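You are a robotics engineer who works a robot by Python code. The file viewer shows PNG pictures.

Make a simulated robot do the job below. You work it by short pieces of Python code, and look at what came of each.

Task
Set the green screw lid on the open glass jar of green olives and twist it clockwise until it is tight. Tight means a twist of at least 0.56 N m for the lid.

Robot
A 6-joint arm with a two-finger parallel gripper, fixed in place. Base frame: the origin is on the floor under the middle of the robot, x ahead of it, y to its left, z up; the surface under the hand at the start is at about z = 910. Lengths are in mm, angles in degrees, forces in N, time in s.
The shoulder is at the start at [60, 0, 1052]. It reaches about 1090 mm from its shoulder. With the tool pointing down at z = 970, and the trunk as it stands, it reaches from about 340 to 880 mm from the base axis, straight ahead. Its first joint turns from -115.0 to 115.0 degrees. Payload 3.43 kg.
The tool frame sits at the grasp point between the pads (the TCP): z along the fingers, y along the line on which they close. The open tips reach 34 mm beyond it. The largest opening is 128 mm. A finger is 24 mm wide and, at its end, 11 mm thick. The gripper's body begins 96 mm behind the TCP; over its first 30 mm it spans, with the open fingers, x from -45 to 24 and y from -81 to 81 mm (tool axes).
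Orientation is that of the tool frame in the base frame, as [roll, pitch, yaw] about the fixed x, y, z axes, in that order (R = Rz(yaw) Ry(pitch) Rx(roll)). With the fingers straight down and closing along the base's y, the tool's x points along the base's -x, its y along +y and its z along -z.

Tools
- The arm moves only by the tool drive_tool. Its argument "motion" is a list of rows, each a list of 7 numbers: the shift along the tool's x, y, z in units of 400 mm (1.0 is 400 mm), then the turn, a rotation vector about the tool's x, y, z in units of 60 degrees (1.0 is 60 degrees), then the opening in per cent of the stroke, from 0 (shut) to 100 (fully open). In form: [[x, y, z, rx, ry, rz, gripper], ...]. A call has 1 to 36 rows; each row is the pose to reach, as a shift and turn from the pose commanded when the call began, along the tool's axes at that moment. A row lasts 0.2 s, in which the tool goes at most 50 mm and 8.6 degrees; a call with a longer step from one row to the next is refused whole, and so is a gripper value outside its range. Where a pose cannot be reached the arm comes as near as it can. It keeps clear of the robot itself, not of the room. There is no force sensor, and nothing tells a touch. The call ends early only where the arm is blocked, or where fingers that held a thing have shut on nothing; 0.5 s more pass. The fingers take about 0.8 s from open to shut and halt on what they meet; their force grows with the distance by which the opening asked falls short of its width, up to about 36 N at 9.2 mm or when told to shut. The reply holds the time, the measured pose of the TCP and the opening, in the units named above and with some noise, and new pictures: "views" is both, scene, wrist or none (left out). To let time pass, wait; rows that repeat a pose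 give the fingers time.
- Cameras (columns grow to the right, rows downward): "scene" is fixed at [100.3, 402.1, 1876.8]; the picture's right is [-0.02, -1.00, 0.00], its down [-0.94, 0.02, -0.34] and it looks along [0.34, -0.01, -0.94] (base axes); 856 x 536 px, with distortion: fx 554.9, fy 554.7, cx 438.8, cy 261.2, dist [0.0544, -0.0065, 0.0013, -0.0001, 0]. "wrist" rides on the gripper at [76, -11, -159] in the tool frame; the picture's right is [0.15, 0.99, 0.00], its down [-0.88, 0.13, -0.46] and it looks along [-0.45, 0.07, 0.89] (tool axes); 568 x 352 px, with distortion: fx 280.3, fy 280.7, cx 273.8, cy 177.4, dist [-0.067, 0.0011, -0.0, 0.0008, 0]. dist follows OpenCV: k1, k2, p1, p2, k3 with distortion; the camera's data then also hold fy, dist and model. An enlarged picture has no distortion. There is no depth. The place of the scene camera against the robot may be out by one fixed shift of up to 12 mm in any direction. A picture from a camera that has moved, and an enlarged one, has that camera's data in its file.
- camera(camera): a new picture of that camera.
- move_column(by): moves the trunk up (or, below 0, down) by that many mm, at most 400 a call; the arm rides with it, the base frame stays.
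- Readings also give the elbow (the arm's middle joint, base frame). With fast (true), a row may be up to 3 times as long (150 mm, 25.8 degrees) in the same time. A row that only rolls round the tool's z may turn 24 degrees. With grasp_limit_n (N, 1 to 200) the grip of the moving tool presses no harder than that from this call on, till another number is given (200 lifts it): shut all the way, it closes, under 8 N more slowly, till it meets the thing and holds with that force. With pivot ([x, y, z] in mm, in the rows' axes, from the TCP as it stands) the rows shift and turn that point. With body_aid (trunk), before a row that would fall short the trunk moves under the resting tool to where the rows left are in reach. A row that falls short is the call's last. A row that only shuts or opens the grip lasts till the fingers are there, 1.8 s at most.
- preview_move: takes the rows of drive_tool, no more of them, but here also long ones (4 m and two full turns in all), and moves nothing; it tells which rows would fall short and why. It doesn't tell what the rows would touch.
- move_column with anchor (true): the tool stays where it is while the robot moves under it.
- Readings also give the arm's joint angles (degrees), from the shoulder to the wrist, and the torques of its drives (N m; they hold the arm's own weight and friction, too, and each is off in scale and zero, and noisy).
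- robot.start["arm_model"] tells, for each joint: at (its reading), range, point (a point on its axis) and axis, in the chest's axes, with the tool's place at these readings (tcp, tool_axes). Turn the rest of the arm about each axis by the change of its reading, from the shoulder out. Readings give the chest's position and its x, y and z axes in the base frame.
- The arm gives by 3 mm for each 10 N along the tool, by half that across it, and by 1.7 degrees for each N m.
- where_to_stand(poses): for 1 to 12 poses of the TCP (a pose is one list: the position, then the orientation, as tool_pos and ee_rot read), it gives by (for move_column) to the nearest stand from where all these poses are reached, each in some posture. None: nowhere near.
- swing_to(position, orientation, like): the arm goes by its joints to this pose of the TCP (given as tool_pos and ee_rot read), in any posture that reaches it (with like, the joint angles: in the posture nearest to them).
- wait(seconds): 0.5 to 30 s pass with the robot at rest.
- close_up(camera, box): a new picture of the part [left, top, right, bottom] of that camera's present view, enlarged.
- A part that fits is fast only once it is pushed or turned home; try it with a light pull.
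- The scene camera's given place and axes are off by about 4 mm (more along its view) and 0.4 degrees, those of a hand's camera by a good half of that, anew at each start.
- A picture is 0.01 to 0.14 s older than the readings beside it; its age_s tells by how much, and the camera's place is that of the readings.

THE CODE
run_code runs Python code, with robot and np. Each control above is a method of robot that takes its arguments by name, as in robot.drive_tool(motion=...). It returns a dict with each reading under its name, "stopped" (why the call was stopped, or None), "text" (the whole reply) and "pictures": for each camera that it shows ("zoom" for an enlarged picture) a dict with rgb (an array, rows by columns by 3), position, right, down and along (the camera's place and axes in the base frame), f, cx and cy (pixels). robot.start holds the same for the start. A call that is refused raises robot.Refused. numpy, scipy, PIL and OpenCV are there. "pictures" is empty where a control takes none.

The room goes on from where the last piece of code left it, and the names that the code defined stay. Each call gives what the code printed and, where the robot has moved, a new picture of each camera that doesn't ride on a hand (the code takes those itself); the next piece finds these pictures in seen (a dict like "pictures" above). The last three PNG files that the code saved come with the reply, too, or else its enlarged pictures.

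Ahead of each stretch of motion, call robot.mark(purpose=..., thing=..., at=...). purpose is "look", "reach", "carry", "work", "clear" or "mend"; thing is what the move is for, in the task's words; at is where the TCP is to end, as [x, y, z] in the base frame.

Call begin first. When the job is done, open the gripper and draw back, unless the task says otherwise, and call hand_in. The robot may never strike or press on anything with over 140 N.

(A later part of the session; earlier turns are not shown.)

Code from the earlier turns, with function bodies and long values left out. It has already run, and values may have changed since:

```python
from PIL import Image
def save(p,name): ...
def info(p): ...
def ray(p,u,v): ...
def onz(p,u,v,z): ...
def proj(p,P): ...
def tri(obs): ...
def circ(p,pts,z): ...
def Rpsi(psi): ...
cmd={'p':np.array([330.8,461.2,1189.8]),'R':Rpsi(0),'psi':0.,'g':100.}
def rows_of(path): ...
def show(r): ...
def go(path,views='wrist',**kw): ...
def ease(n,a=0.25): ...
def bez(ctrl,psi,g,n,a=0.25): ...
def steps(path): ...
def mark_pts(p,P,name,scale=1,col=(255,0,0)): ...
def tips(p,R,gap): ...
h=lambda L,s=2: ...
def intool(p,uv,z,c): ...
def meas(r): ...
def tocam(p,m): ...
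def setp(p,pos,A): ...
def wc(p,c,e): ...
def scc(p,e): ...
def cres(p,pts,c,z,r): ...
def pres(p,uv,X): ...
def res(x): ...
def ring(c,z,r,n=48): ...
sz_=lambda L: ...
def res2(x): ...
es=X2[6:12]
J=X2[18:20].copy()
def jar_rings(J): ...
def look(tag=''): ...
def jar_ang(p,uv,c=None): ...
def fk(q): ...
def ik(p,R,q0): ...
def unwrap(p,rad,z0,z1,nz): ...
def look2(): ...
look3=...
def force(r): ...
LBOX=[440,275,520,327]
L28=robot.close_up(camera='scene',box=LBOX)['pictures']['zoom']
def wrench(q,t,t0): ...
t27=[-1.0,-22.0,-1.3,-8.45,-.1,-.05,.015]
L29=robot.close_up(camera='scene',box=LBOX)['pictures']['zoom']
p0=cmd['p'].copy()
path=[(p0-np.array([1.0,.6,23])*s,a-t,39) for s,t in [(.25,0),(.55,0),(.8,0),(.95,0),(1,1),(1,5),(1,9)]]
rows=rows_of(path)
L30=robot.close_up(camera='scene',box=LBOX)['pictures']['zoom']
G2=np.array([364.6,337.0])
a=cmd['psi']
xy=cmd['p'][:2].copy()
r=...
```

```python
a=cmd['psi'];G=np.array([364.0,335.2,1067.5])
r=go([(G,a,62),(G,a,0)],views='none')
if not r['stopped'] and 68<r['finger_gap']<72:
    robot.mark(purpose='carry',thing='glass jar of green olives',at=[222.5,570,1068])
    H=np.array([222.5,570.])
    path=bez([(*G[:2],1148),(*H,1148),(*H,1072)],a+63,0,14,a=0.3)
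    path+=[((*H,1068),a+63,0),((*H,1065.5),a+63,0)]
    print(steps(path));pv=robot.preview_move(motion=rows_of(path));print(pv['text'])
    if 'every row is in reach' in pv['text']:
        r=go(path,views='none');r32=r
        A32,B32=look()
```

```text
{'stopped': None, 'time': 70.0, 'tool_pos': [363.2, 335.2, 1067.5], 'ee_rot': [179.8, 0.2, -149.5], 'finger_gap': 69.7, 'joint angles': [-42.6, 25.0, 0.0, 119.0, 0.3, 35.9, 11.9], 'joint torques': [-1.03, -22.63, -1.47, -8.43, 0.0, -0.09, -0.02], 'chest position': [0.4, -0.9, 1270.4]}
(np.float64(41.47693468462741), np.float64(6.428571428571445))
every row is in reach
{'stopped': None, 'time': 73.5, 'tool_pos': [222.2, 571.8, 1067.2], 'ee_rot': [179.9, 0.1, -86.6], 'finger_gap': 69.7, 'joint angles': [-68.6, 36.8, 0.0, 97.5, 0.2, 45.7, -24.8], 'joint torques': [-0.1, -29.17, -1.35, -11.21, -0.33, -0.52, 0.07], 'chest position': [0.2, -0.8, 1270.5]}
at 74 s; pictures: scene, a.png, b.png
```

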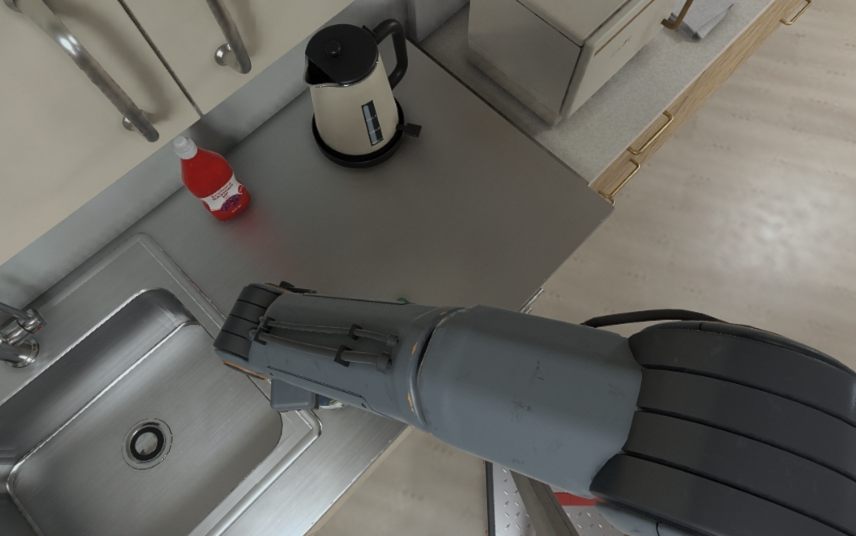

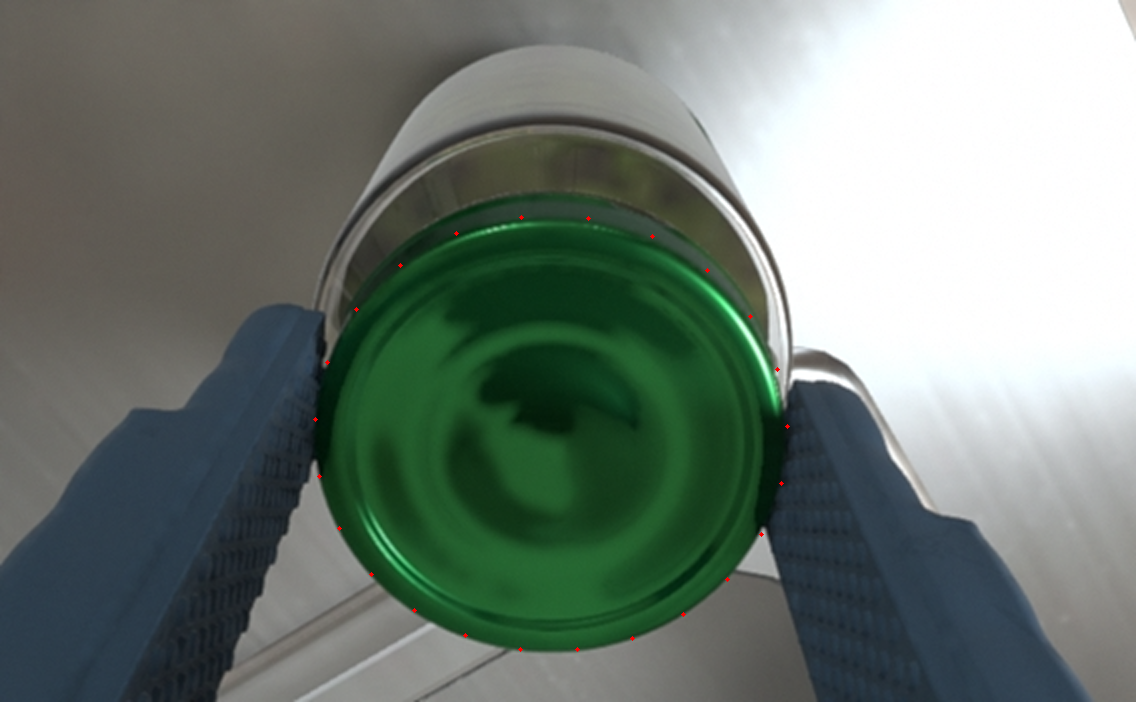

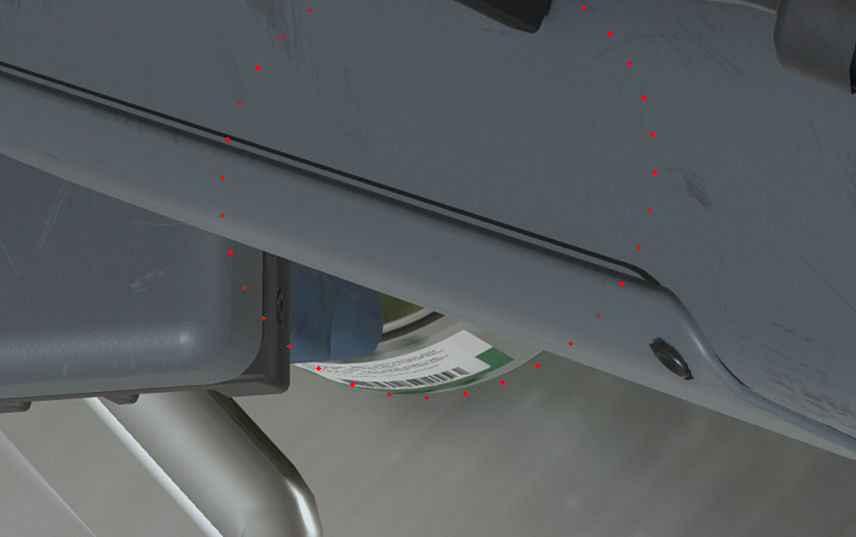

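```python
robot.mark(purpose='clear',thing='green screw lid',at=[320,440,1180])
a=cmd['psi'];keep=dict(cmd);cmd['g']=70
path=[(cmd['p'],a,70)]+bez([(222.5,570,1150),(240,545,1180),(320,440,1180)],a,100,9,a=0.3);cmd.update(keep)
print(steps(path));r=go(path,views='none')
z=robot.close_up(camera='scene',box=[280,330,380,430])['pictures']['zoom']
mark_pts(scc(z,es),np.r_[ring(J,917,42.25,24),ring(J,1046,34.8,24)],'a.png',1)
```

```text
(np.float64(41.97148848801628), np.float64(0.0))
{'stopped': None, 'time': 76.5, 'tool_pos': [321.3, 441.3, 1179.4], 'ee_rot': [-180.0, 0.3, -86.7], 'finger_gap': 126.9, 'joint angles': [-53.8, 20.3, 0.0, 106.8, 0.1, 52.6, -39.6], 'joint torques': [-1.27, -22.3, -1.37, -10.83, -0.15, 0.02, 0.02], 'chest position': [0.3, -0.8, 1270.4]}
at 76 s; pictures: scene, a.png
```

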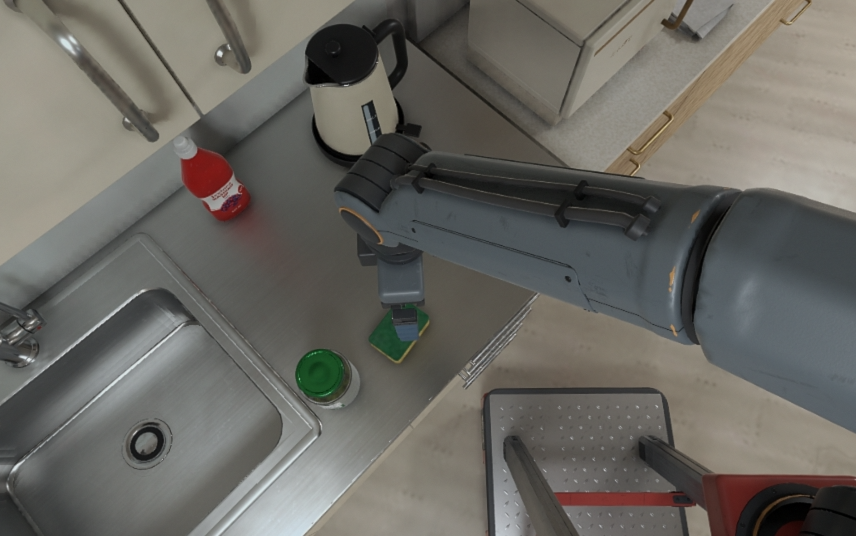

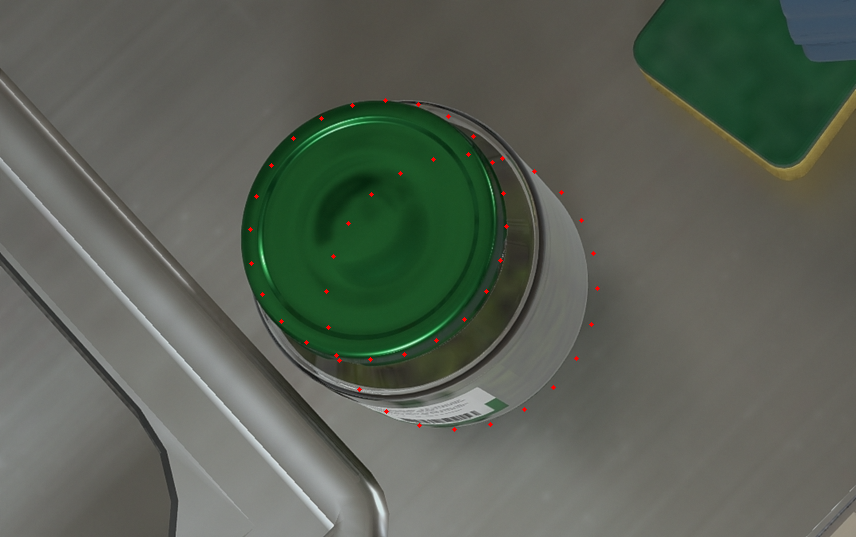

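Request:
hand_in()

```text
Handed in.
```

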